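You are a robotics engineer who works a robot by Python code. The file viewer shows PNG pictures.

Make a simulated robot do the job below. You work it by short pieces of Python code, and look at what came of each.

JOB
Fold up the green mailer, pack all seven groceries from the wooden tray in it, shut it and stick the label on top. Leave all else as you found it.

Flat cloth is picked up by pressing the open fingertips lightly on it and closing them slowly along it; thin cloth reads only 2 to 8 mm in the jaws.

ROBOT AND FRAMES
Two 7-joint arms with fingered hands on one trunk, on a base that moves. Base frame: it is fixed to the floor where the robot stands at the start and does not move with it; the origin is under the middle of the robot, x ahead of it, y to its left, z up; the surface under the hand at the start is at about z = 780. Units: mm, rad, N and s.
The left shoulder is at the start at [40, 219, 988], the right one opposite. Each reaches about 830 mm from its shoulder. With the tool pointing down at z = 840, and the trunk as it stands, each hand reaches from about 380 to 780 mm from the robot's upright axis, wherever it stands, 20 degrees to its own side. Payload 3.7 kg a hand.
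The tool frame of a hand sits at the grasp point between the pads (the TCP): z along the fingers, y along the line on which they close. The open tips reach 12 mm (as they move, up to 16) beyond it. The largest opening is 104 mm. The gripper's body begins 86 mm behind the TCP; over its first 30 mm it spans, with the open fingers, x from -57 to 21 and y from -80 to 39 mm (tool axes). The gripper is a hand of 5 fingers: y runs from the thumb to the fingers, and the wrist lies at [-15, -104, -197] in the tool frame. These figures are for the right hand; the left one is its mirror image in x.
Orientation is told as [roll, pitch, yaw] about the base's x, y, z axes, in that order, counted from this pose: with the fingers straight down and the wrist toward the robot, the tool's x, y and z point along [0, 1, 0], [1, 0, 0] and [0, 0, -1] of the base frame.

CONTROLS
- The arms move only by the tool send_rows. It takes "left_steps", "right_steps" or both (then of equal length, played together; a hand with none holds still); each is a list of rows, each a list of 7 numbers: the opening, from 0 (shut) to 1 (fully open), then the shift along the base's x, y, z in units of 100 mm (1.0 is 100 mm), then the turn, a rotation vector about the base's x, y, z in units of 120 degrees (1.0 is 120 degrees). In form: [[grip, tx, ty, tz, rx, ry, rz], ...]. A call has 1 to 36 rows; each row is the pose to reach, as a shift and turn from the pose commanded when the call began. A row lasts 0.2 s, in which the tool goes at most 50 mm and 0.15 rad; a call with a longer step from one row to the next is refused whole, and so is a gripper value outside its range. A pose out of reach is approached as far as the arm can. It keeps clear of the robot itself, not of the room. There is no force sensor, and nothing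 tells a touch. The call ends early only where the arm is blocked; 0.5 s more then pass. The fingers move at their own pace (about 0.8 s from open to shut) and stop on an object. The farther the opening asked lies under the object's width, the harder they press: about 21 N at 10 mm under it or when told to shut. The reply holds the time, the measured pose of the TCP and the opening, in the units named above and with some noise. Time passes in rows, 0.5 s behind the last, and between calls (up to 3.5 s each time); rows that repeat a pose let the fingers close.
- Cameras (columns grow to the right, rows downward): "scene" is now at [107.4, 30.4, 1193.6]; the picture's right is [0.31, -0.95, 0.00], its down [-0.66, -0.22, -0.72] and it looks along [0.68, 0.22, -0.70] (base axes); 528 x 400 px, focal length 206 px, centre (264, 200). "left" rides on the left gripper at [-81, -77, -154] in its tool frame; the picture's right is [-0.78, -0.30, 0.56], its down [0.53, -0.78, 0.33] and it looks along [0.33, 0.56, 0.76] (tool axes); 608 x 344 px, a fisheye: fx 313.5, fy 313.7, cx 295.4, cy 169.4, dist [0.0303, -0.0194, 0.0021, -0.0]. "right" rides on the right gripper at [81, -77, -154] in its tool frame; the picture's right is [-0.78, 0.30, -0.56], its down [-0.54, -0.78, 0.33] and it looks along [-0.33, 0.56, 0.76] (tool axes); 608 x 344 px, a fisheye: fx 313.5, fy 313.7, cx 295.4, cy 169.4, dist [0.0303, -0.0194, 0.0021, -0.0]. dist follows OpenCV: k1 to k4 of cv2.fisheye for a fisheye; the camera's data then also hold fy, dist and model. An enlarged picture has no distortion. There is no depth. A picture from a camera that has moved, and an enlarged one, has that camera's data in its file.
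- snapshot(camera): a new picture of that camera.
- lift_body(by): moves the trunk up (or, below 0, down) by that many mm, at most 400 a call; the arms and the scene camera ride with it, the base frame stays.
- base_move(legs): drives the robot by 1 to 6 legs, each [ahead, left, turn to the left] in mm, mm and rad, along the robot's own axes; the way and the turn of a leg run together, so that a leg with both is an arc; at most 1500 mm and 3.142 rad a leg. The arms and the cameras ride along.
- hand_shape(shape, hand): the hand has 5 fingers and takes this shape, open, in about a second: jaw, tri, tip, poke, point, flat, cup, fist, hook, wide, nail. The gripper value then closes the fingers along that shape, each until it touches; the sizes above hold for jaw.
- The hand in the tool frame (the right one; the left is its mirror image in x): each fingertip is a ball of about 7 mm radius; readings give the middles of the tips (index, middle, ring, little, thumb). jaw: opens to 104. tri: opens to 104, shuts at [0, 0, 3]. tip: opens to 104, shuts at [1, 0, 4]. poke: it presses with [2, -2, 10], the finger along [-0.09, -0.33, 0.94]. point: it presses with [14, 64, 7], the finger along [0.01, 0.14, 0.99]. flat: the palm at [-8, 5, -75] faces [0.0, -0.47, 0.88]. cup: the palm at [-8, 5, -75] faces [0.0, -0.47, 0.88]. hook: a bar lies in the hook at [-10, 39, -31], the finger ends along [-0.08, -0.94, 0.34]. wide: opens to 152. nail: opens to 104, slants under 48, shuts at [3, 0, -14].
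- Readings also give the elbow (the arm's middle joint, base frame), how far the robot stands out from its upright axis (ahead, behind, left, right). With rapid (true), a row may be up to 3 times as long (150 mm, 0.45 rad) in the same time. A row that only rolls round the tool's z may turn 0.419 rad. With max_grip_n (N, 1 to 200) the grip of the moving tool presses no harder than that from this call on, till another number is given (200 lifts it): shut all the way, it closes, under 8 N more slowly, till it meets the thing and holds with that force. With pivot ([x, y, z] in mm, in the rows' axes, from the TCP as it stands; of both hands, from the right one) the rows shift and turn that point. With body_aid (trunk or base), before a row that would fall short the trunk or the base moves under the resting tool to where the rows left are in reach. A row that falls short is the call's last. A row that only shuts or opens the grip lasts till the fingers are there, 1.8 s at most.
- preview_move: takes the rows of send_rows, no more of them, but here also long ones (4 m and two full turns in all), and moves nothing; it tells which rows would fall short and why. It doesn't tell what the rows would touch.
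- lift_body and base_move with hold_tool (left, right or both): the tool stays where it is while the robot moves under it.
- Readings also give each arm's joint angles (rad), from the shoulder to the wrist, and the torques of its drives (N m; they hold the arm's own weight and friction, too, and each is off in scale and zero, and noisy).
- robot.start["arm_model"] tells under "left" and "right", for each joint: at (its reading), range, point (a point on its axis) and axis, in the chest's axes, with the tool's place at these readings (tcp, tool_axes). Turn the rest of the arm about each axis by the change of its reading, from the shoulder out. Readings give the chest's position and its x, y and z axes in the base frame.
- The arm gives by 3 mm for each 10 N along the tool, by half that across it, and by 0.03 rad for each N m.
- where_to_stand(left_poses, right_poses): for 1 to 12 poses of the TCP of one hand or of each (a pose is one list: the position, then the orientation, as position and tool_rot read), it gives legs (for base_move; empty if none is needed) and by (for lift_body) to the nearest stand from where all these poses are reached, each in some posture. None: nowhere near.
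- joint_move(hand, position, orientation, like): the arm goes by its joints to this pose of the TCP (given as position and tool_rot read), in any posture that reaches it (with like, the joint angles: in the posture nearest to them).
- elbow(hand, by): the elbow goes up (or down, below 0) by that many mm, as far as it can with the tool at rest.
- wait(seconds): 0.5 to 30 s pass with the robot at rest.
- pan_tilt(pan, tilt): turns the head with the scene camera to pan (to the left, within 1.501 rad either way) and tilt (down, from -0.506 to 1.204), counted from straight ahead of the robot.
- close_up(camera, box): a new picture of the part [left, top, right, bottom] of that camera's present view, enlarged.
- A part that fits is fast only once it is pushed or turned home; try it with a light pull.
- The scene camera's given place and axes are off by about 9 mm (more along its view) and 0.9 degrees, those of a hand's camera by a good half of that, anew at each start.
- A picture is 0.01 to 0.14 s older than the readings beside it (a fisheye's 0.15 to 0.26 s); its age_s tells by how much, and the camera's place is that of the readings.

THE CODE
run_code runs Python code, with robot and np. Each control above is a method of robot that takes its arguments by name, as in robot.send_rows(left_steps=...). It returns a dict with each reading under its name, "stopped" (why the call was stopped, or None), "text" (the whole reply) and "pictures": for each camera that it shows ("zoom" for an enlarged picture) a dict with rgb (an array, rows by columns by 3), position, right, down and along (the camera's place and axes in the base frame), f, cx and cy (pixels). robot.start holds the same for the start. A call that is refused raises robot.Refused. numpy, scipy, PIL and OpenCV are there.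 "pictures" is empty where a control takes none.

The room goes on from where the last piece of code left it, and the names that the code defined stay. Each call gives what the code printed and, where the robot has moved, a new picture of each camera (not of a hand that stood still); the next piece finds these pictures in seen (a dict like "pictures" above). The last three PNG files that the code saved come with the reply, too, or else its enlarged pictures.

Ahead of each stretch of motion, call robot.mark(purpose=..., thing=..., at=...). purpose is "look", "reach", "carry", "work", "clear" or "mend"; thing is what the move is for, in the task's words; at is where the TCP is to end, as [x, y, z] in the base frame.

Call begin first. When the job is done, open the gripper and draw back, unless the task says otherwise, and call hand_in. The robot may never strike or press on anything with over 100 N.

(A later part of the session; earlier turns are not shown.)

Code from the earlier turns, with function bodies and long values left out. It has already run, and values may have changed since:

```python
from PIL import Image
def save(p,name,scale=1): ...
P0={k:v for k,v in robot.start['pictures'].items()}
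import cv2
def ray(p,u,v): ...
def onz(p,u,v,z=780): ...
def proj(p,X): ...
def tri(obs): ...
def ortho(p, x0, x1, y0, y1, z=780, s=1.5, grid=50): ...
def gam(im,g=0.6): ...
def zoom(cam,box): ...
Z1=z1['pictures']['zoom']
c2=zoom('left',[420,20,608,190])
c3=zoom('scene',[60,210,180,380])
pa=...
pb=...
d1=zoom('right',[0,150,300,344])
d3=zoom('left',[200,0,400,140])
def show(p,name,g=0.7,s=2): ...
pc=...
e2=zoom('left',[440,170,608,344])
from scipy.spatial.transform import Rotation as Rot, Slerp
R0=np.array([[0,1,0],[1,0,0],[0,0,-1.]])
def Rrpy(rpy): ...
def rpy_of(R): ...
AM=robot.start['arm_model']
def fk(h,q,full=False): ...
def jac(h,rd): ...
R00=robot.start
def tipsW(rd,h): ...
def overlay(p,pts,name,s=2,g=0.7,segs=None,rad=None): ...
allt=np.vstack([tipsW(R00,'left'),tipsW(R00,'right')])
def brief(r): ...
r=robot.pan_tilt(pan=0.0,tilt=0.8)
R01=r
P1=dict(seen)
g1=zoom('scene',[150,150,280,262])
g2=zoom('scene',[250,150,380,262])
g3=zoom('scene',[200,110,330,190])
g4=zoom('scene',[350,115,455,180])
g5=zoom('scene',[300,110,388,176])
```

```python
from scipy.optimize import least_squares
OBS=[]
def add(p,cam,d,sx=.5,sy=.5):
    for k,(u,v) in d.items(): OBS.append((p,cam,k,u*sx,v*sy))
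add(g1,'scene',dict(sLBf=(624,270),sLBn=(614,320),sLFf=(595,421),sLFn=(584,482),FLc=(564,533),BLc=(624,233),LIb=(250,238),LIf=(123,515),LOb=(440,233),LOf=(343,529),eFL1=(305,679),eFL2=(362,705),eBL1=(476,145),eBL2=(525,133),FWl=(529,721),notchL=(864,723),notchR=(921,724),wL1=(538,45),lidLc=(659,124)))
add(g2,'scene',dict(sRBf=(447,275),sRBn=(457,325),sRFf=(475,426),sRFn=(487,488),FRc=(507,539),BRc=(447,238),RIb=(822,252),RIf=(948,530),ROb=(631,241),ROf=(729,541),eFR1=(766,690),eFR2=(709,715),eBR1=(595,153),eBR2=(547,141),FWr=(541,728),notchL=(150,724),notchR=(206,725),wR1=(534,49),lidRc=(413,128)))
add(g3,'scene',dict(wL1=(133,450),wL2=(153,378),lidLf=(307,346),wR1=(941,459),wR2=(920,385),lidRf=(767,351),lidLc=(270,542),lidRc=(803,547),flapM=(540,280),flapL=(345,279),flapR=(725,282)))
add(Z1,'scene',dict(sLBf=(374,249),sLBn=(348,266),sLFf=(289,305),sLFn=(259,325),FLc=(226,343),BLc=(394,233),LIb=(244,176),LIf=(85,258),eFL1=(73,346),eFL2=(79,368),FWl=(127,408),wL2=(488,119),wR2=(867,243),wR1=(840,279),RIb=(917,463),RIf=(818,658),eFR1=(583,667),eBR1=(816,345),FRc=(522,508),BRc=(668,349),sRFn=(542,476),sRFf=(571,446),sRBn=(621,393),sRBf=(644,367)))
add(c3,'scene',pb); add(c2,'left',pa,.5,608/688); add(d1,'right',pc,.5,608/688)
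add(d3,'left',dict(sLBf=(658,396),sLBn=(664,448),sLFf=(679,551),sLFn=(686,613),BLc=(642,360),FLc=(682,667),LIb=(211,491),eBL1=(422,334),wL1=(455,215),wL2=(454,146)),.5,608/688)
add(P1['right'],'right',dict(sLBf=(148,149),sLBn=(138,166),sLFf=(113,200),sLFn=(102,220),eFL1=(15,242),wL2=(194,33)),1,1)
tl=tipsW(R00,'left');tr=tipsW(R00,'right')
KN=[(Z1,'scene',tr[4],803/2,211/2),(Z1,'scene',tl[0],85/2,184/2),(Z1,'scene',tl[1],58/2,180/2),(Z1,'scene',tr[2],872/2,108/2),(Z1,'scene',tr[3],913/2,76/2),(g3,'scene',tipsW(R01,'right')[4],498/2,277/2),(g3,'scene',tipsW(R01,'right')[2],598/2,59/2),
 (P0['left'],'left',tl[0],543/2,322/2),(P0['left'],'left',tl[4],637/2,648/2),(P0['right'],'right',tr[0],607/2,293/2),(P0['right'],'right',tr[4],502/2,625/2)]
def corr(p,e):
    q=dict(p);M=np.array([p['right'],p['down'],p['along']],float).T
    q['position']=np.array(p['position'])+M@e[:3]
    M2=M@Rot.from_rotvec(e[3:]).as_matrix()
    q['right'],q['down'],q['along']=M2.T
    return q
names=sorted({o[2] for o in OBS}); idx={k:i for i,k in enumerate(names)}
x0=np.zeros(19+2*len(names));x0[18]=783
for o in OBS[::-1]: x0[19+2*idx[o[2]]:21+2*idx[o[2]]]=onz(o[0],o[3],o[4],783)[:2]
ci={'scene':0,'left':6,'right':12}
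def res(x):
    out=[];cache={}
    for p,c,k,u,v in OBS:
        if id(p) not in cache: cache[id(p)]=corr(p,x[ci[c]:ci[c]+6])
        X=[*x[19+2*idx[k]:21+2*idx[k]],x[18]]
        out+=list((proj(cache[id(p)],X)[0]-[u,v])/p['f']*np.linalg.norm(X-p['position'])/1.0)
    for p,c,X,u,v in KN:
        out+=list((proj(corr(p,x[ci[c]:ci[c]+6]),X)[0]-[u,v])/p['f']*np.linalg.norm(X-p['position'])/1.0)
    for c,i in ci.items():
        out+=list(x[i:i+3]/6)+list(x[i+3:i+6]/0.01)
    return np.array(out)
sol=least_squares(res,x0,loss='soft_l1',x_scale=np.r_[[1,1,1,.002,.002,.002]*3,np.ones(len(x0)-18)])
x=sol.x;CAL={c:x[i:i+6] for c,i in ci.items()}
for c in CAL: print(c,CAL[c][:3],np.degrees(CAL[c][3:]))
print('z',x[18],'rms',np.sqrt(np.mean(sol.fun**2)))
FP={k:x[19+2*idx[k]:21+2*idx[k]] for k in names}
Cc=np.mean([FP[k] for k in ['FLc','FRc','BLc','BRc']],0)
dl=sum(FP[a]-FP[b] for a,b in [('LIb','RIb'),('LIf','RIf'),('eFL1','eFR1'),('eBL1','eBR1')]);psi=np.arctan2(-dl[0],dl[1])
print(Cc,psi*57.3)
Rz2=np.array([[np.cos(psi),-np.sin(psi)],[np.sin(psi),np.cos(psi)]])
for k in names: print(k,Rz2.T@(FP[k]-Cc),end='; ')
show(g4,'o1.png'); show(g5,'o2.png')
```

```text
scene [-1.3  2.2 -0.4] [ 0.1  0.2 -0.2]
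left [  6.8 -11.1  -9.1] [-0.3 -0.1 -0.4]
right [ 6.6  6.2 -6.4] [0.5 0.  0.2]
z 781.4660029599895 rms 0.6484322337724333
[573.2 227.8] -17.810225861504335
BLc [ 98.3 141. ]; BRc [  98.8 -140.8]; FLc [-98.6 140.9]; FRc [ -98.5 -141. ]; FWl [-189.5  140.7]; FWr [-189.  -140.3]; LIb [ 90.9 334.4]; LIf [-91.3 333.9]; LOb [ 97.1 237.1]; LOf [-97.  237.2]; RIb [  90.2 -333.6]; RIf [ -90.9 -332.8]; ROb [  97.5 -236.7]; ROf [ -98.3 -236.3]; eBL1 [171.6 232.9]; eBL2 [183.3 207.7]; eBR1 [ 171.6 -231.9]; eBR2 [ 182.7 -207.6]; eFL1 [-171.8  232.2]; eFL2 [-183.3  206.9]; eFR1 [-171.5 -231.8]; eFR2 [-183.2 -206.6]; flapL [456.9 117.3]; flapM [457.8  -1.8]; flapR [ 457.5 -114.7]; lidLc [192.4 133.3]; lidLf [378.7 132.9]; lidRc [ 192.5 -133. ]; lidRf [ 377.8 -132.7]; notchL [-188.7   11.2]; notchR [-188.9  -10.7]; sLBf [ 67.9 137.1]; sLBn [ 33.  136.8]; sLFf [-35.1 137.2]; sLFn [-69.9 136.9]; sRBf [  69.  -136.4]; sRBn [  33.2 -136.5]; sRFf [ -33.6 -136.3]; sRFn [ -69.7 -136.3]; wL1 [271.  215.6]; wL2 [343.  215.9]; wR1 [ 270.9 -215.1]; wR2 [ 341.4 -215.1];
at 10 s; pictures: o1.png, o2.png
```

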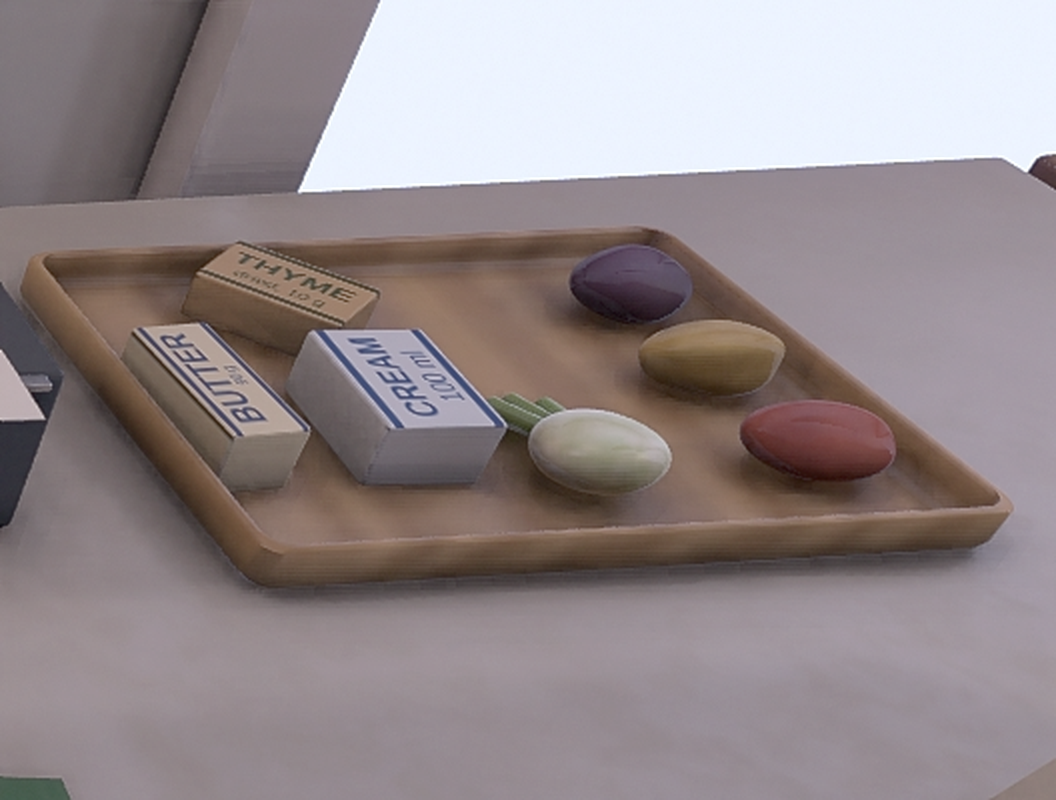

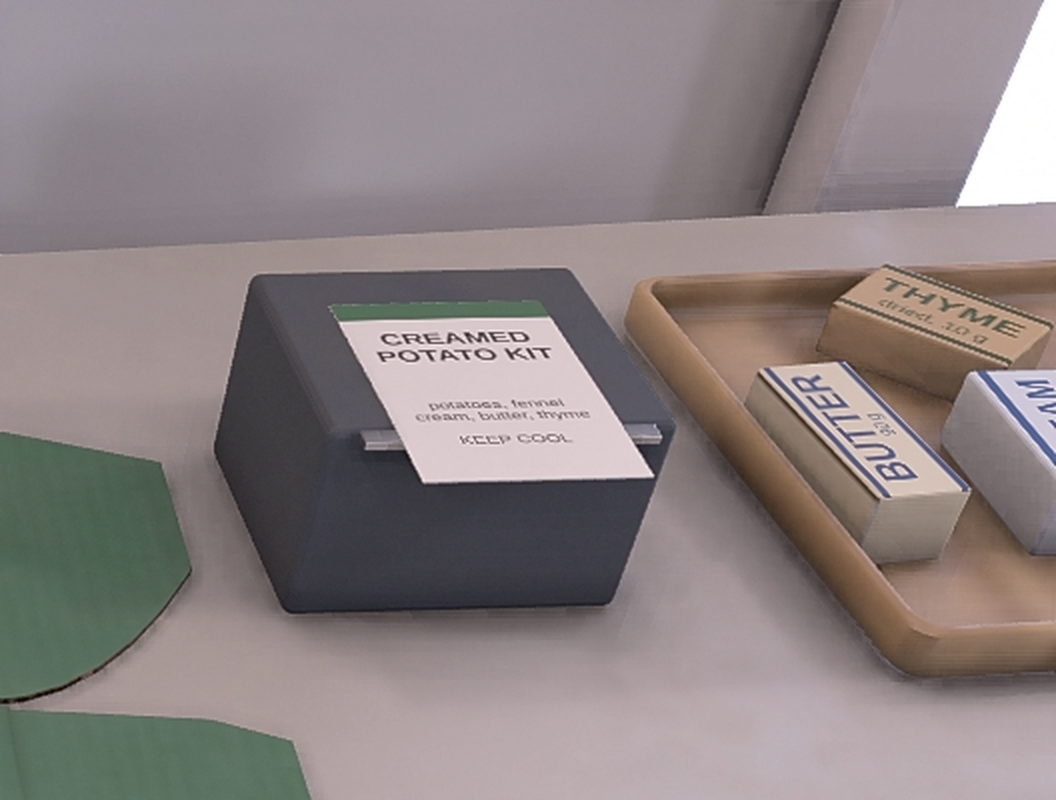

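```python
PSI=psi; ORG=np.array([Cc[0],Cc[1],780.]); RW=Rot.from_euler('z',PSI).as_matrix()
def w2b(p): return np.asarray(p,float)@RW.T+ORG
def b2w(p): return (np.asarray(p,float)-ORG)@RW
def Rx(d): return Rot.from_euler('x',d,degrees=True).as_matrix()
def Ry(d): return Rot.from_euler('y',d,degrees=True).as_matrix()
def Rz(d): return Rot.from_euler('z',d,degrees=True).as_matrix()
def ori(yaw=0,fwd=0,roll=0,spin=0):
    # in W: fwd tilts fingers forward, roll about the (yawed) forward axis (+ : fingers swing to the left)
    return Rz(yaw)@Rx(roll)@Ry(-fwd)@Rz(spin)@R0
def cal(p,cam):
    q=corr(p,CAL[cam]); q['position']=b2w(q['position'])
    for k in ('right','down','along'): q[k]=RW.T@q[k]
    return q
def Z(cam,box): return cal(zoom(cam,box),cam)
def snap(cam): return cal(robot.snapshot(camera=cam)['pictures'][cam],cam)
def meas(r,h): return b2w(r[h+'_position']),RW.T@Rrpy(r[h+'_tool_rot'])
def tips(r,h):
    p,Rm=meas(r,h); return p+np.array(r[h+'_fingertips'])@Rm.T
CMD={}
def sync(r,hands=('left','right'),grip=None):
    for h in hands:
        p,Rm=meas(r,h); CMD[h]=[p,Rm,CMD[h][2] if h in CMD else 1.0]
sync(r); LAST=r
def seg(a,b,n,ease=False):
    out=[];rv=Rot.from_matrix(b[1]@a[1].T).as_rotvec()
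    for i in range(1,n+1):
        t=i/n
        if ease: t=0.5*t+0.5*(3*t*t-2*t**3)
        out.append([a[0]+(np.asarray(b[0],float)-a[0])*t,Rot.from_rotvec(rv*t).as_matrix()@a[1],a[2]+(b[2]-a[2])*t])
    return out
def path(h,wps,v=40,w=0.12,start=None):
    # wps: (pos,R,grip[,n]); None keeps
    cur=list(start or CMD[h]);out=[]
    for wp in wps:
        b=[cur[0] if wp[0] is None else np.array(wp[0],float),cur[1] if wp[1] is None else wp[1],cur[2] if wp[2] is None else wp[2]]
        n=int(max(1,np.ceil(np.linalg.norm(b[0]-cur[0])/v),np.ceil(Rot.from_matrix(b[1]@cur[1].T).magnitude()/w)))
        if len(wp)>3: n=max(wp[3],int(np.ceil(np.linalg.norm(b[0]-cur[0])/48)),int(np.ceil(Rot.from_matrix(b[1]@cur[1].T).magnitude()/0.145)))
        out+=seg(cur,b,n);cur=b
    return out
def torows(h,ps,base=None):
    c=base or CMD[h]
    return [[float(np.clip(g,0,1)),*map(float,RW@(p-c[0])/100),*map(float,RW@Rot.from_matrix(Rm@c[1].T).as_rotvec()/np.radians(120))] for p,Rm,g in ps]
def pad(ps,n,front=False,h=None):
    if front: return [list(CMD[h])]*(n-len(ps))+ps
    return ps+[ps[-1]]*(n-len(ps))
def stretch(h,ps,n):
    full=[list(CMD[h])]+ps;out=[]
    for i in range(1,n+1):
        t=i*len(ps)/n;k=min(int(t),len(ps)-1);f=t-k;a,b=full[k],full[k+1]
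        out.append([a[0]+(b[0]-a[0])*f,Rot.from_rotvec(Rot.from_matrix(b[1]@a[1].T).as_rotvec()*f).as_matrix()@a[1],a[2]+(b[2]-a[2])*f])
    return out
def desc(Rm):
    e=Rot.from_matrix(Rm@R0.T).as_euler('ZXY',degrees=True); return np.array([e[0],-e[2],e[1]])
def rep(r,hands=('left','right')):
    print('t',r['time'],'stopped',r['stopped'])
    for h in hands:
        p,Rm=meas(r,h)
        print(f" {h} p",p,'err',p-CMD[h][0],'yfr',desc(Rm),'w',r[h+'_grip_width'],r[h+'_shape'],'q',np.round(r[h+'_joint angles'],2).tolist(),'elb',b2w(r[h+'_elbow']).round())
LOG=[]
def go(L=None,Rr=None,pv=False,quiet=False,**kw):
    global LAST
    n=max(len(L or []),len(Rr or []));P={}
    if L: P['left']=pad(L,n)
    if Rr: P['right']=pad(Rr,n)
    if pv:
        out=robot.preview_move(**{h+'_steps':torows(h,P[h][:36]) for h in P});print(n,'rows',out['text']);return out
    k=int(np.ceil(n/36));m=int(np.ceil(n/k))
    for i in range(0,n,m):
        r=robot.send_rows(**{h+'_steps':torows(h,P[h][i:i+m]) for h in P},**kw);LAST=r;LOG.append(r)
        for h in P: CMD[h]=list(P[h][i:i+m][-1])
        if r['stopped']: print(r['text']);break
    if not quiet: rep(r,tuple(P))
    return r
def mark(purpose,thing,at): robot.mark(purpose=purpose,thing=thing,at=[float(v) for v in w2b(at)])
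def ik(h,p,Rm,q0,rd=None,it=60):
    rd=rd or LAST;C=np.array(rd['chest axes']).T;pc=C.T@(w2b(p)-rd['chest position']);Rc=C.T@RW@Rm
    q=np.array(q0,float);rg=np.array(AM[h]['range'])
    for _ in range(it):
        P,Q,pts,axs=fk(h,q,True);e=np.r_[(pc-P)/300,Rot.from_matrix(Rc@Q.T).as_rotvec()]
        if np.linalg.norm(e)<1e-3: break
        J=np.vstack([np.cross(axs,P-pts).T/300,axs.T]);dq=J.T@np.linalg.solve(J@J.T+1e-3*np.eye(6),e)
        q=np.clip(q+dq*min(1,0.3/np.abs(dq).max()),rg[:,0]+.03,rg[:,1]-.03)
    return q,np.linalg.norm(e),b2w(C@pts[3]+rd['chest position'])
def simq(h,ps,every=4,q=None):
    q=LAST[h+'_joint angles'] if q is None else q
    for i,(p,Rm,g) in enumerate(ps):
        q,e,el=ik(h,p,Rm,q)
        if i%every==0 or i==len(ps)-1 or e>0.01: print(i,p,np.round(q,2).tolist(),round(e,3),el.round())
    return q
rep(r)
Lp=path('left',[((10,110,60),ori(-70,0),1.0)])
Rp=path('right',[((-195,-70,70),ori(15,25),0.42)])
simq('left',Lp);simq('right',Rp)
go(Lp,Rp,pv=True)
```

```text
t 9.9 stopped None
 left p [-249.1  363.2  307.6] err [0. 0. 0.] yfr [ 0.6 -0.  -0.2] w 103.6 jaw q [0.31, 1.73, 0.38, 2.17, 1.72, -1.52, 0.65] elb [-559.  532.  366.]
 right p [-68.2  13.9 320.6] err [0. 0. 0.] yfr [ 0.5 -0.2 -0.1] w 103.9 jaw q [1.96, 0.24, -1.4, 1.46, -1.83, 1.65, -1.95] elb [-264. -269.  431.]
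0 [-225.5  340.2  285.1] [0.17, 1.8, 0.37, 2.17, 1.73, -1.32, 0.58] 0.0 [-552.  530.  387.]
4 [-131.3  248.1  195.1] [-0.55, 2.16, 0.57, 2.0, 1.88, -0.69, 0.2] 0.0 [-446.  481.  455.]
8 [-37.1 156.  105. ] [-1.12, 2.51, 0.83, 1.5, 2.39, -0.59, -0.63] 0.002 [-312.  399.  409.]
9 [-13.6 133.   82.5] [-1.12, 2.54, 0.81, 1.33, 2.62, -0.63, -0.91] 0.254 [-308.  393.  411.]
10 [ 10. 110.  60.] [-1.12, 2.54, 0.8, 1.18, 2.79, -0.69, -1.13] 0.526 [-308.  393.  410.]
0 [-84.    3.4 289.3] [1.91, 0.32, -1.43, 1.66, -1.9, 1.6, -1.86] 0.0 [-262. -295.  413.]
4 [-147.4  -38.5  164. ] [1.71, 0.59, -1.63, 2.29, -2.4, 1.5, -1.53] 0.0 [-277. -373.  342.]
7 [-195.  -70.   70.] [1.99, 0.35, -2.51, 2.48, -2.83, 1.45, -0.75] 0.218 [-268. -313.  414.]
11 rows left hand would fall short: row 10, 11 (row 10: joint 1, 2 at its end (1 is at the shoulder); short by 24.0 mm and 0.07 rad; another posture of the arm reaches the last pose; with body_aid the robot looks for a place from which the rows are in reach)
right hand would fall short: row 8, 9, 10, 11 (row 8: joint 4, 5 at its end (1 is at the shoulder); short by 23.0 mm and 0.035 rad; another posture of the arm reaches the last pose; with body_aid the robot looks for a place from which the rows are in reach)
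left fingertips at the last pose, as now bent (base frame): [[612.0, 269.0, 838.0], [629.0, 269.0, 837.0], [646.0, 268.0, 841.0], [661.0, 272.0, 860.0], [613.0, 386.0, 839.0]]
right fingertips at the last pose, as now bent (base frame): [[418.0, 224.0, 873.0], [419.0, 207.0, 872.0], [416.0, 190.0, 876.0], [406.0, 175.0, 892.0], [312.0, 223.0, 824.0]]
at 10 s; pictures: scene
```

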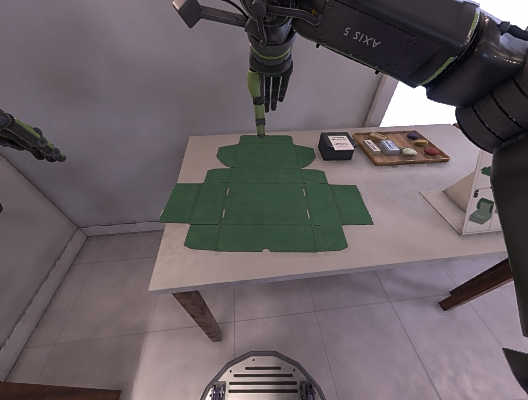

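```python
rng=np.random.default_rng(0)
def sols(h,p,Rm,n=120,rd=None):
    rg=np.array(AM[h]['range']);out=[]
    for _ in range(n):
        q,e,el=ik(h,np.array(p,float),Rm,rng.uniform(rg[:,0],rg[:,1]),rd=rd,it=40)
        if e<2e-3: out.append((np.min(np.minimum(q-rg[:,0],rg[:,1]-q)),q,el))
    return out
for h,p,Rm in [('left',(10,110,60),ori(-60,0)),('right',(-195,-70,70),ori(15,25))]:
    S=sols(h,p,Rm);S.sort(key=lambda s:s[2][2])
    print(h,len(S))
    for m,q,el in S[::2]: print(round(m,2),np.round(q,2).tolist(),el.round())
```

```text
left 32
0.3 [0.91, -0.03, -0.01, 1.19, 0.53, -1.7, -0.84] [-292.  213.  127.]
0.36 [0.92, 0.06, -0.17, 1.19, 0.69, -1.64, -0.75] [-291.  241.  129.]
0.38 [0.92, 0.09, -0.21, 1.19, 0.73, -1.62, -0.73] [-291.  249.  131.]
0.03 [0.92, -0.17, 0.2, 1.19, -2.83, 1.76, 2.17] [-293.  175.  132.]
0.44 [0.94, 0.16, -0.33, 1.19, -2.3, 1.57, 2.46] [-290.  269.  137.]
0.54 [0.99, 0.27, -0.53, 1.19, 1.02, -1.46, -0.6] [-288.  300.  152.]
0.03 [1.0, -0.37, 0.56, 1.19, -0.06, -1.79, -1.21] [-292.  121.  159.]
0.64 [1.05, 0.35, -0.71, 1.19, 1.17, -1.37, -0.55] [-285.  322.  171.]
0.66 [1.07, 0.37, -0.74, 1.19, 1.2, -1.35, -0.54] [-285.  326.  174.]
0.72 [1.11, 0.41, -0.84, 1.19, 1.27, -1.29, -0.52] [-284.  336.  186.]
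0.36 [1.17, 0.45, -0.98, 1.19, -1.76, 1.22, 2.64] [-281.  348.  203.]
0.89 [1.27, 0.5, -1.17, 1.19, 1.52, -1.11, -0.49] [-279.  359.  228.]
0.37 [1.48, 0.53, -1.57, 1.19, -1.33, 0.91, 2.63] [-274.  368.  280.]
0.42 [1.61, 0.52, -1.81, 1.19, -1.12, 0.8, 2.58] [-271.  365.  312.]
0.5 [1.73, 0.48, -2.06, 1.19, -0.86, 0.69, 2.47] [-268.  354.  344.]
0.03 [1.9, 0.35, -2.45, 1.19, 2.83, -0.57, -0.98] [-265.  321.  391.]
right 0
at 10 s; pictures: none, as the robot has not moved
```

```python
def fake(X,Y,Zc,yaw=0):
    return {'chest position':w2b([X,Y,Zc]),'chest axes':(RW@Rz(yaw)).T}
print(b2w(LAST['chest position']))
rd=fake(-540,0,436)
for h,p,Rm in [('left',(10,110,60),ori(-60,0)),('right',(-195,-50,70),ori(15,10))]:
    S=sols(h,p,Rm,rd=rd,n=100);S.sort(key=lambda s:s[2][2])
    print(h,len(S))
    for m,q,el in S[::2]: print(round(m,2),np.round(q,2).tolist(),el.round())
```

```text
[-591.8    4.4  305.8]
left 27
0.37 [0.57, -0.03, 0.01, 1.33, 0.52, -1.55, -0.96] [-313.  208.  181.]
0.33 [0.57, -0.07, 0.06, 1.33, 0.47, -1.57, -1.0] [-313.  197.  182.]
0.21 [0.59, -0.19, 0.23, 1.33, 0.31, -1.62, -1.12] [-311.  163.  188.]
0.03 [0.59, -0.19, 0.23, 1.33, -2.83, 1.62, 2.02] [-311.  163.  188.]
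0.67 [0.63, 0.27, -0.42, 1.33, 0.88, -1.33, -0.71] [-304.  294.  199.]
0.77 [0.69, 0.37, -0.6, 1.33, 1.02, -1.23, -0.63] [-297.  322.  217.]
0.91 [0.83, 0.51, -0.91, 1.33, 1.21, -1.05, -0.53] [-282.  358.  254.]
0.98 [0.97, 0.58, -1.16, 1.33, 1.36, -0.91, -0.49] [-269.  375.  287.]
0.32 [1.2, 0.62, -1.57, 1.33, -1.54, 0.69, 2.68] [-248.  385.  341.]
0.89 [1.27, 0.61, -1.67, 1.33, 1.68, -0.64, -0.47] [-243.  384.  354.]
0.84 [1.3, 0.61, -1.73, 1.33, 1.72, -0.61, -0.47] [-240.  383.  362.]
0.52 [1.48, 0.56, -2.05, 1.33, 2.01, -0.44, -0.57] [-224.  371.  404.]
0.44 [1.49, 0.56, -2.06, 1.33, -1.11, 0.44, 2.56] [-224.  370.  406.]
0.39 [1.55, 0.52, -2.18, 1.33, 2.19, -0.38, -0.67] [-218.  362.  421.]
right 31
0.21 [-0.1, 0.25, -0.68, 2.3, -0.24, -1.33, 0.46] [-517. -285.  125.]
0.21 [-0.04, 0.32, -0.75, 2.3, -0.23, -1.35, 0.56] [-497. -306.  130.]
0.21 [0.04, 0.39, -0.83, 2.3, -0.21, -1.38, 0.67] [-476. -326.  137.]
0.21 [0.11, 0.44, -0.91, 2.3, -0.19, -1.39, 0.76] [-456. -342.  146.]
0.21 [0.14, 0.46, -0.94, 2.3, -0.19, -1.4, 0.8] [-449. -347.  149.]
0.03 [-0.43, -0.37, -0.31, 2.3, -0.25, -1.14, -0.31] [-605. -100.  161.]
0.03 [-0.43, -0.37, -0.31, 2.3, -0.25, -1.14, -0.31] [-605. -100.  161.]
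0.03 [-0.43, -0.37, -0.31, 2.3, -0.25, -1.14, -0.31] [-605. -100.  161.]
0.21 [0.45, 0.6, -1.26, 2.3, -0.12, -1.45, 1.12] [-377. -384.  193.]
0.21 [0.81, 0.64, -1.64, 2.3, -0.04, -1.48, 1.44] [-307. -393.  252.]
0.21 [0.95, 0.62, -1.78, 2.3, -0.01, -1.48, 1.56] [-284. -389.  276.]
0.21 [1.22, 0.54, -2.06, 2.3, 0.06, -1.47, 1.82] [-240. -368.  330.]
0.21 [1.39, 0.44, -2.24, 2.3, 0.11, -1.45, 2.01] [-214. -342.  372.]
0.21 [1.43, 0.41, -2.27, 2.3, 0.12, -1.45, 2.06] [-209. -334.  381.]
0.2 [1.52, 0.34, -2.37, 2.3, 0.15, -1.43, 2.18] [-198. -312.  405.]
0.1 [1.61, 0.23, -2.47, 2.3, 0.18, -1.41, 2.32] [-189. -282.  433.]
at 10 s; pictures: none, as the robot has not moved
```

```python
def jm(h,p,Rm,like):
    global LAST
    r=robot.joint_move(hand=h,position=w2b(p).tolist(),orientation=rpy_of(RW@Rm).tolist(),like=list(map(float,like)));LAST=r
    pm,Rmm=meas(r,h)
    CMD[h][0]=np.array(p,float);CMD[h][1]=Rm
    rep(r,(h,));return r
def shape(h,s):
    global LAST
    r=robot.hand_shape(shape=s,hand=h);LAST=r;CMD[h][2]=1.0
    print(h,s,r[h+'_grip_width'],r[h+'_fingertips']);return r
mark('reach','front wall of the mailer',(-195,-50,110))
r=robot.lift_body(by=130)
r=robot.base_move(legs=[[50,0,0]]);LAST=r;sync(r);print(b2w(r['chest position']),r['robot x, y, heading'])
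r=jm('right',(-195,-50,110),ori(15,10),[0.3,0.55,-1.1,2.3,-0.15,-1.43,0.95])
```

```text
[-536.9    4.9  437.4] [59.9, 395.3, -0.301]
t 19.1 stopped None
 right p [-193.8  -50.4  109.6] err [ 1.2 -0.4 -0.4] yfr [15.2 10.1 -0.1] w 104.0 jaw q [0.31, 0.53, -1.01, 2.4, -0.08, -1.54, 0.89] elb [-405. -364.  173.]
at 19 s; pictures: scene, right, left
```

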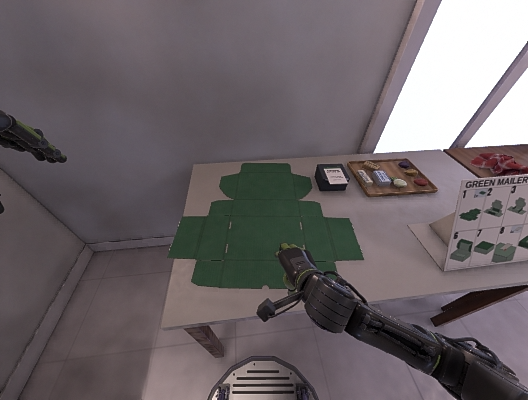

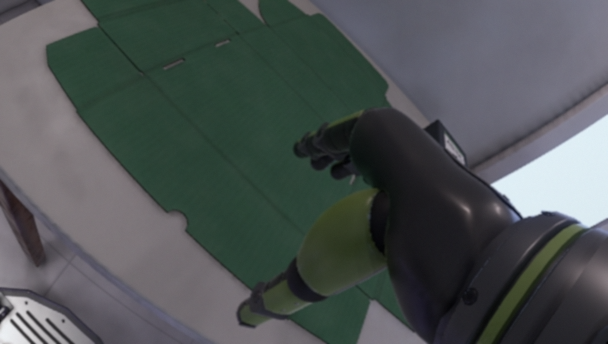

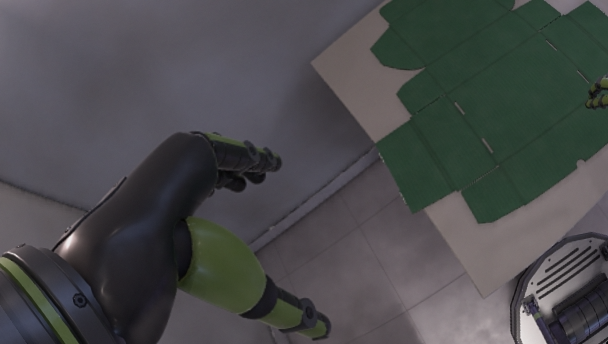

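```python
k1=Z('scene',[420,170,528,275]); show(k1,'o1.png',0.8)
shape('right','nail')
r=go(Rr=path('right',[((-180,-50,35),None,0.42,5)]))
print(r['right_fingertips'])
k2=Z('left',[540,70,608,150]); show(k2,'o2.png',0.6,1.5)
k3=Z('right',[220,150,400,330]); show(k3,'o3.png',0.6,1.5)
```

```text
right nail 102.8 [[0.8, 58.0, 2.8], [-8.8, -4.6, -46.2], [-26.1, -7.0, -51.2], [-36.3, -9.4, -55.0], [-0.1, -59.0, 2.1]]
t 21.5 stopped None
 right p [-180.   -49.5   35.3] err [-0.   0.5  0.3] yfr [15.2 10.1  0. ] w 49.5 nail q [0.24, 0.55, -1.05, 2.18, -0.17, -1.28, 0.96] elb [-424. -369.  172.]
[[0.1, 30.6, -12.8], [-8.8, -4.1, -47.1], [-25.4, -6.9, -55.4], [-36.8, -8.2, -62.2], [1.2, -32.3, -12.6]]
at 21 s; pictures: scene, right, o1.png, o2.png, o3.png
```

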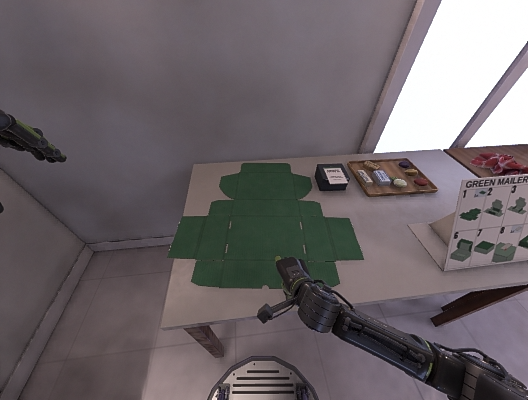

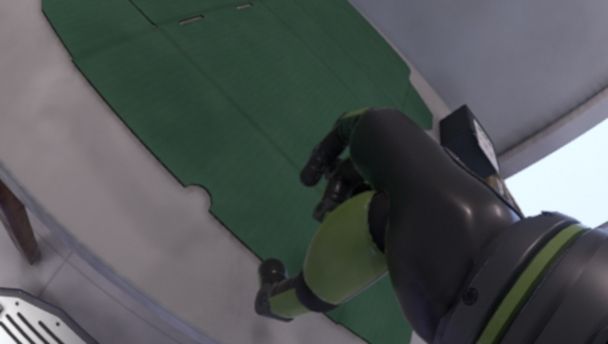

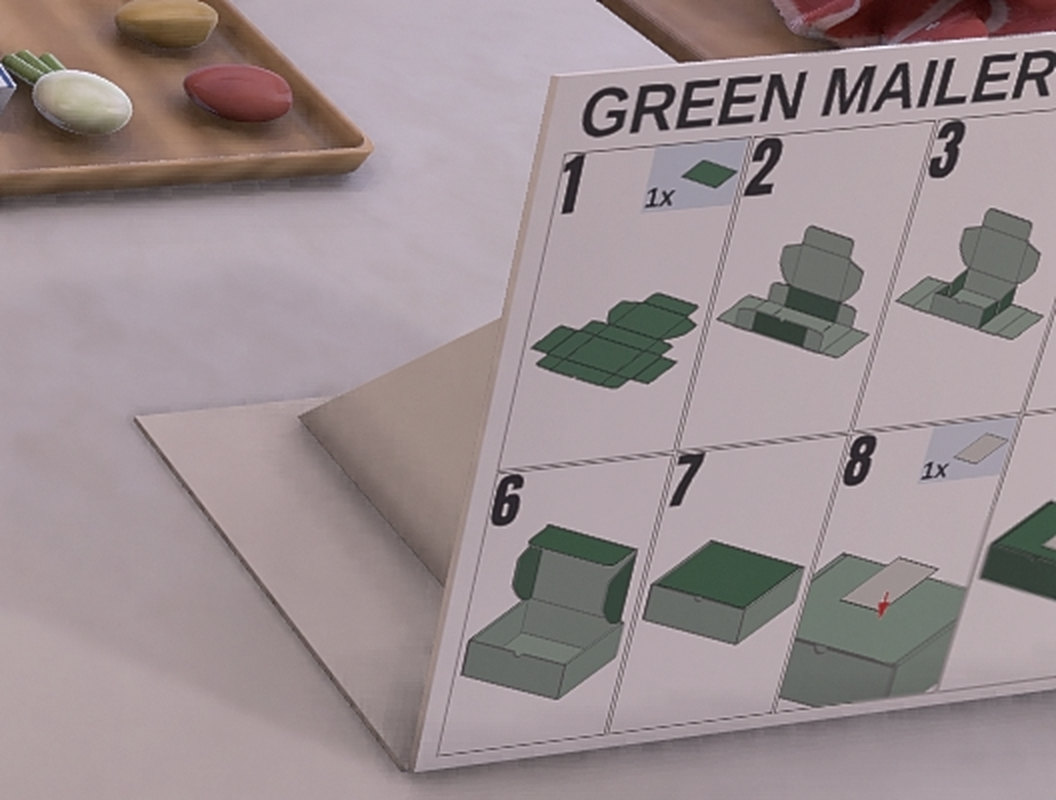

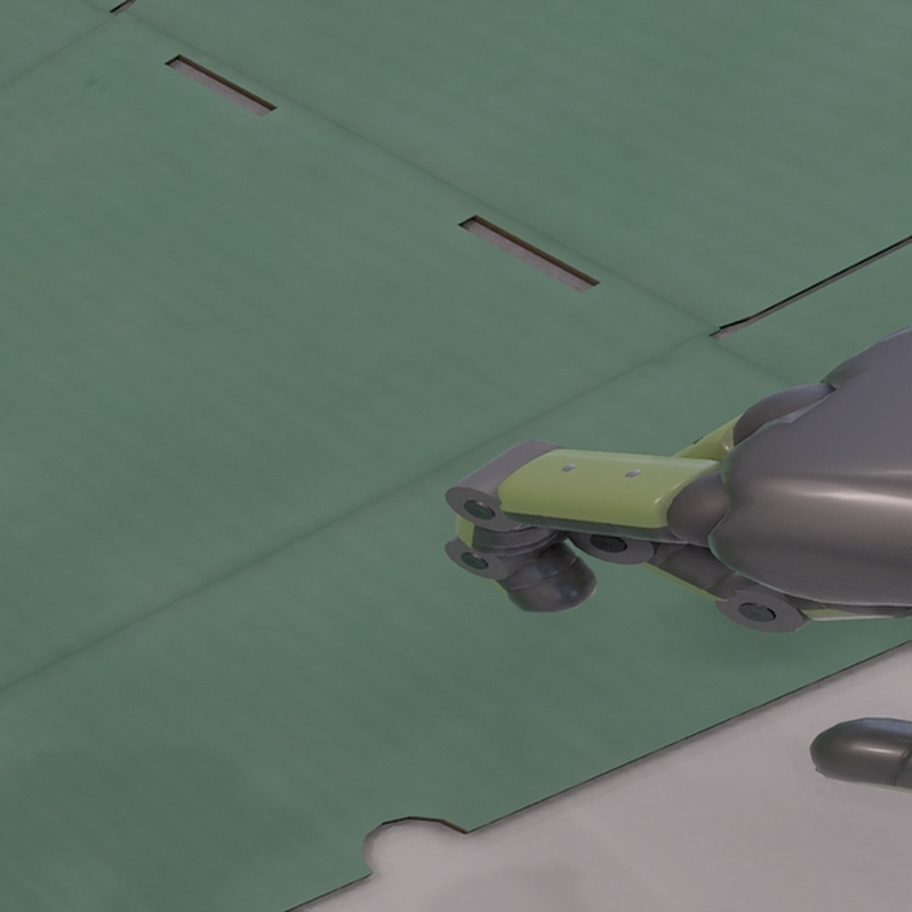

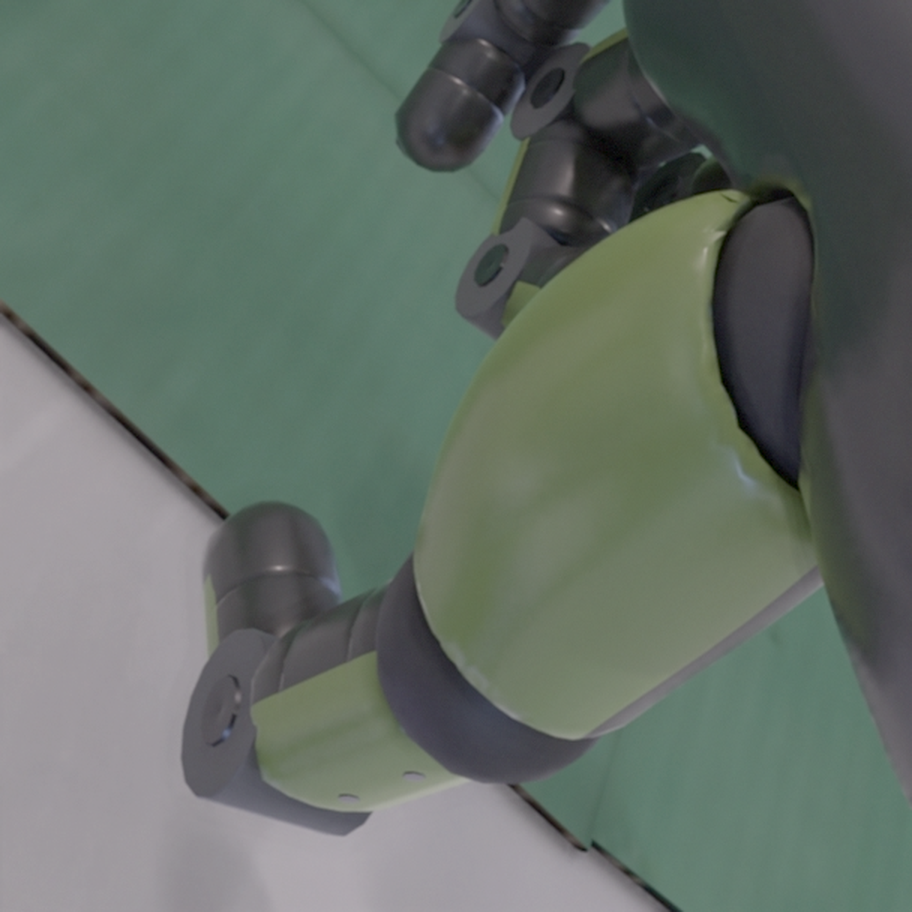

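```python
def onplane(p,u,v,P,n):
    o,d=ray(p,u,v);return o+d*((np.array(P)-o)@n)/(d@n)
pp,RR=meas(LAST,'right')
def tool_x(p,u,v,xx): return RR.T@(onplane(p,u,v,pp+RR@np.array([xx,0,0]),RR[:,0])-pp)
for nm,(u,v,xx) in dict(tip=(270,565,1.2),ip=(222,710,10),ipouter=(185,760,10),ipmid=(275,810,1.2),idx=(447,120,0),idxdip=(462,8,8)).items():
    print(nm,tool_x(k3,u/1.5,v/1.5,xx))
for nm,(u,v,xx) in dict(tip=(848,748,1.2),nail=(815,768,1.2),idx=(560,575,0),dip=(475,560,8),pip=(478,510,8)).items():
    print(nm,tool_x(k2,u/1.5,v/1.5,xx))
print(tips(LAST,'right'))
k4=Z('left',[575,100,608,133]); show(k4,'o1.png',0.5,1.5)
k5=Z('right',[245,250,305,310]); show(k5,'o2.png',0.5,1.5)
```

```text
tip [  1.2 -35.7  -8.9]
ip [ 10.  -55.8 -27.3]
ipouter [ 10.  -60.5 -23.3]
ipmid [  1.2 -61.8 -27.6]
idx [ -0.   29.8 -12.8]
idxdip [  8.   40.5 -21.6]
tip [  1.2 -28.5 -10.1]
nail [  1.2 -30.5   2.1]
idx [ -0.   35.2 -20.4]
dip [  8.   49.4 -24.6]
pip [  8.   58.6 -42.4]
[[-153.1  -42.1   53.3]
 [-189.6  -61.3   81. ]
 [-189.3  -78.4   88.6]
 [-188.7  -90.    95.1]
 [-213.1  -57.3   42. ]]
at 21 s; pictures: o1.png, o2.png
```

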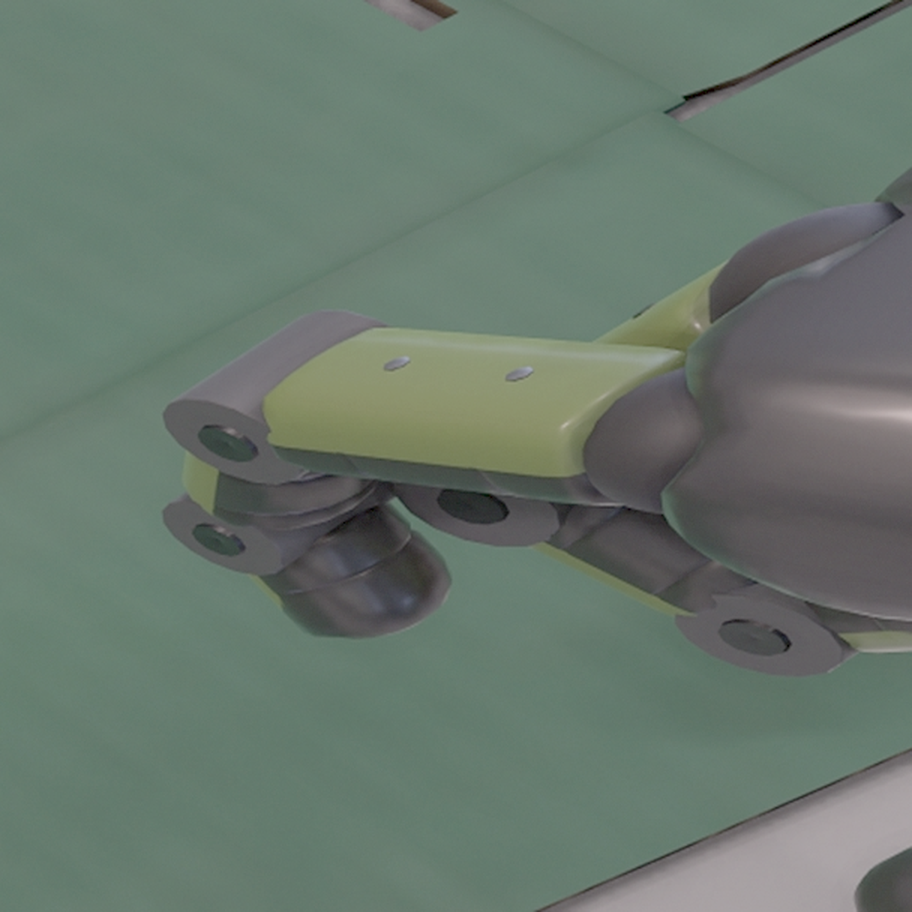

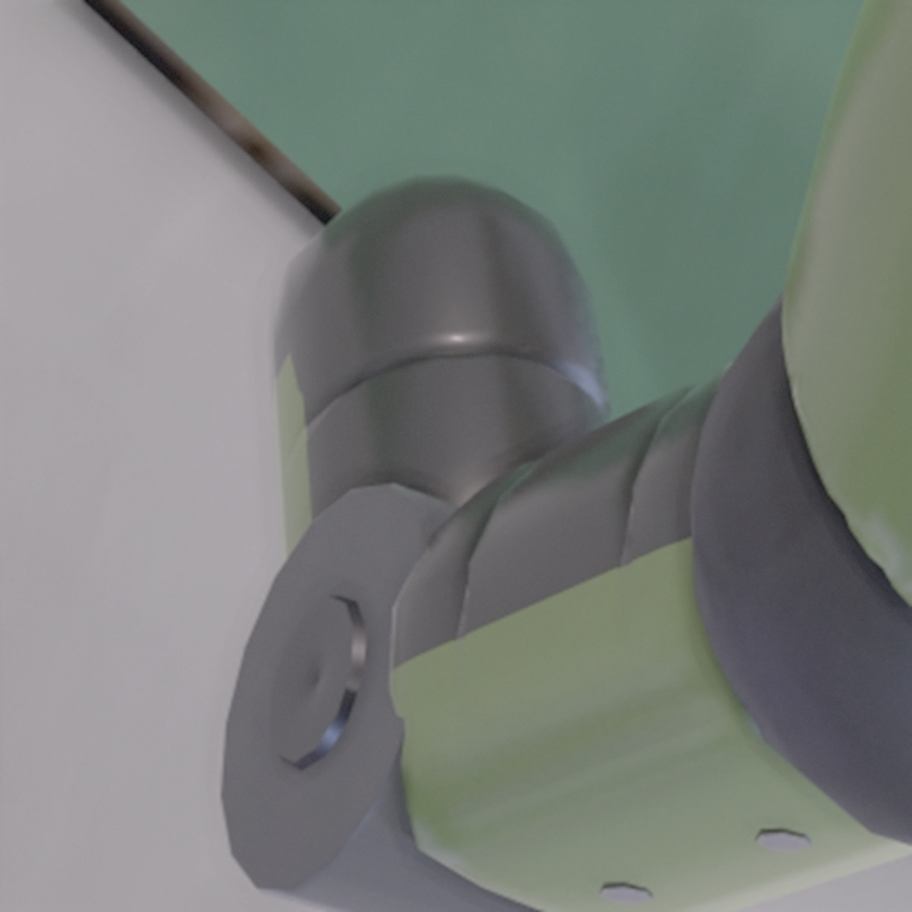

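```python
def force(h,r1,r0):
    J=jac(h,r1);dt=np.array(r1[h+'_joint torques'])-np.array(r0[h+'_joint torques'])
    F=np.linalg.lstsq(J[:3].T,dt,rcond=None)[0]
    return RW.T@F   # force the hand exerts
def at(off,p,Rm): return np.array(p,float)-Rm@np.array(off,float)
TH=np.array([1.2,-32.3,-12.6])
mark('reach','floor of the mailer, to hold it down',(10,110,12))
r=jm('left',(10,110,80),ori(-60,1),[0.8,0.5,-0.9,1.33,1.2,-1.05,-0.53])
Rs=ori(5,18)
r=go(path('left',[((10,110,22),None,None,3),((10,110,16),None,None,2)]),path('right',[(at(TH,(-203,-57,18),Rs),Rs,None,3),(at(TH,(-203,-57,12),Rs),Rs,None,2)]))
ra=r
print(tips(r,'left'),tips(r,'right')[[0,4]])
r=go(path('left',[((10,110,11),None,None,2)]),path('right',[(at(TH,(-203,-57,8),Rs),Rs,None,2)]))
for h in ('left','right'): print(h,force(h,r,ra),r[h+'_fingertips'],tips(r,h)[[0,1,4]])
```

```text
t 25.0 stopped None
 left p [ 10.6 110.   79.9] err [ 0.6  0.  -0.1] yfr [-59.9   0.7   0. ] w 103.6 jaw q [0.84, 0.49, -0.86, 1.36, 1.19, -1.1, -0.51] elb [-281.  357.  254.]
t 26.8 stopped None
 left p [  8.2 110.2  15.8] err [-1.8  0.2 -0.2] yfr [-59.9   0.7  -0.1] w 103.6 jaw q [0.77, 0.44, -0.88, 1.22, 1.19, -0.99, -0.64] elb [-293.  345.  236.]
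 right p [-167.9  -55.    10.4] err [0.5 0.2 0.4] yfr [ 4.9 17.8  0.1] w 42.8 nail q [0.11, 0.48, -1.05, 2.07, -0.52, -1.22, 1.16] elb [-459. -351.  154.]
[[ 31.6  56.6  13.3]
 [ 47.7  64.4  12.3]
 [ 62.7  72.2  16.4]
 [ 73.5  82.3  36.3]
 [-21.9 161.1  12.6]] [[-144.7  -51.3   32.1]
 [-200.1  -56.9   15.5]]
t 27.7 stopped None
 left p [  9.1 110.2  13.1] err [-0.9  0.2  2.1] yfr [-59.9   1.2  -0.1] w 103.3 jaw q [0.76, 0.43, -0.87, 1.21, 1.2, -0.97, -0.66] elb [-292.  343.  235.]
 right p [-167.   -53.7    5.6] err [ 1.4  1.5 -0.4] yfr [ 4.9 17.9  0.1] w 42.8 nail q [0.11, 0.48, -1.05, 2.05, -0.52, -1.21, 1.16] elb [-457. -345.  152.]
left [ 0.6 -0.1 -3.6] [[-6.6, 58.0, 3.3], [11.2, 59.4, 4.3], [28.2, 60.2, 0.1], [42.5, 57.1, -19.8], [-0.4, -59.2, 2.4]] [[ 32.5  56.6  11. ]
 [ 48.6  64.3  10. ]
 [-20.9 161.1   9.5]]
right [-0.   0.3 -0.8] [[1.7, 28.9, -13.5], [-8.8, -4.1, -47.1], [-25.4, -6.9, -55.4], [-36.1, -8.3, -61.1], [0.9, -29.2, -14.7]] [[-143.9  -50.    27.3]
 [-184.6  -64.1   49.2]
 [-199.3  -55.5   10.6]]
at 28 s; pictures: scene, right, left
```

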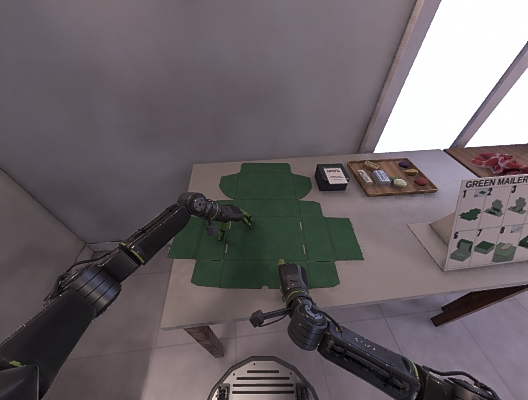

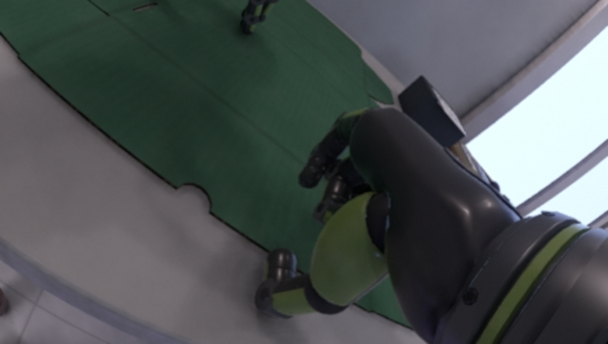

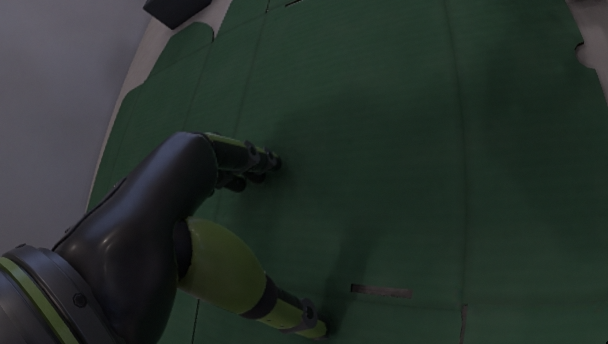

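```python
TH=np.array([0.9,-29.2,-14.7])
mark('work','front wall of the mailer',at(TH,(-191,-56,7),Rs))
r=go(path('left',[((10,110,9.5),None,None,1)]),path('right',[(at(TH,(-199,-56,7.2),Rs),Rs,None,1)]))
for h in ('left','right'): print(h,force(h,r,ra),r[h+'_fingertips'][4],tips(r,h)[[4]])
m1=Z('right',[235,225,315,305]); show(m1,'o1.png',0.5,1.5)
```

```text
t 28.3 stopped None
 left p [  9.6 109.8  14. ] err [-0.4 -0.2  4.5] yfr [-59.9   1.4  -0.1] w 103.0 jaw q [0.76, 0.43, -0.87, 1.2, 1.2, -0.97, -0.66] elb [-293.  344.  232.]
 right p [-166.1  -54.     3.9] err [0.6 0.1 1.7] yfr [ 5.  17.8  0.2] w 42.8 nail q [0.11, 0.47, -1.05, 2.04, -0.52, -1.21, 1.16] elb [-460. -343.  151.]
left [ 3.5 -1.5 -6.5] [-0.1, -59.1, 0.5] [[-20.1 160.9  12.1]]
right [ 2.4  2.1 -3. ] [0.9, -29.2, -14.7] [[-198.3  -55.9    9. ]]
at 28 s; pictures: scene, o1.png
```

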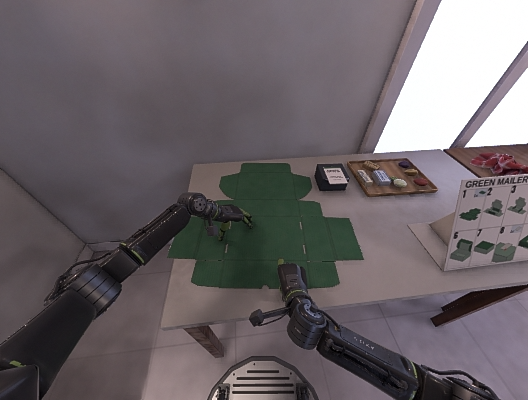

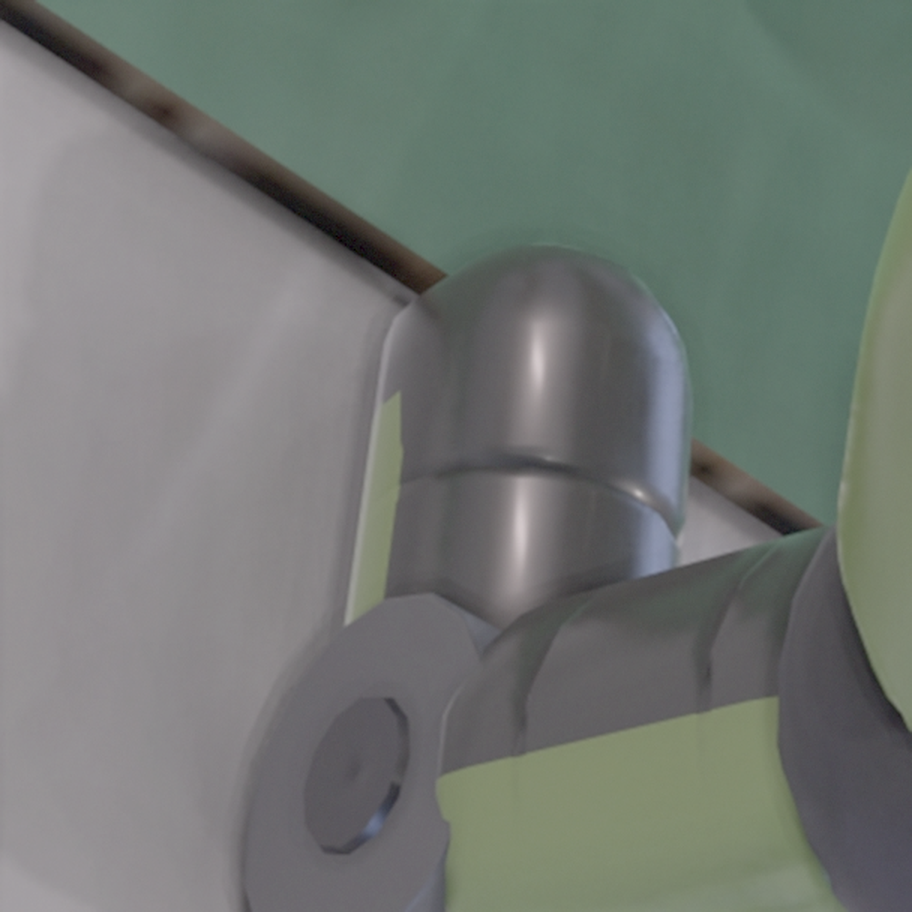

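```python
rb=r
r=go(Rr=path('right',[(at(TH,(-189,-56,7.6),Rs),Rs,None,3)]))
for h in ('left','right'): print(h,force(h,r,ra),r[h+'_fingertips'][4],tips(r,h)[[4]])
m1=Z('right',[200,200,330,330]); show(m1,'o1.png',0.5,1.5)
m2=Z('scene',[180,210,290,295]); show(m2,'o2.png',0.6)
```

```text
t 29.4 stopped None
 right p [-159.   -53.5    4. ] err [-2.3  0.6  1.4] yfr [ 5.  17.5  0.1] w 42.8 nail q [0.14, 0.47, -1.05, 2.02, -0.5, -1.21, 1.17] elb [-453. -344.  152.]
left [-0.1 -0.8 -4.5] [-0.1, -59.1, 0.5] [[-18.5 160.4  11.1]]
right [ 5.6  1.2 -3.6] [1.1, -30.9, -14.0] [[-192.6  -55.3    8.1]]
at 30 s; pictures: scene, right, left, o1.png, o2.png
```

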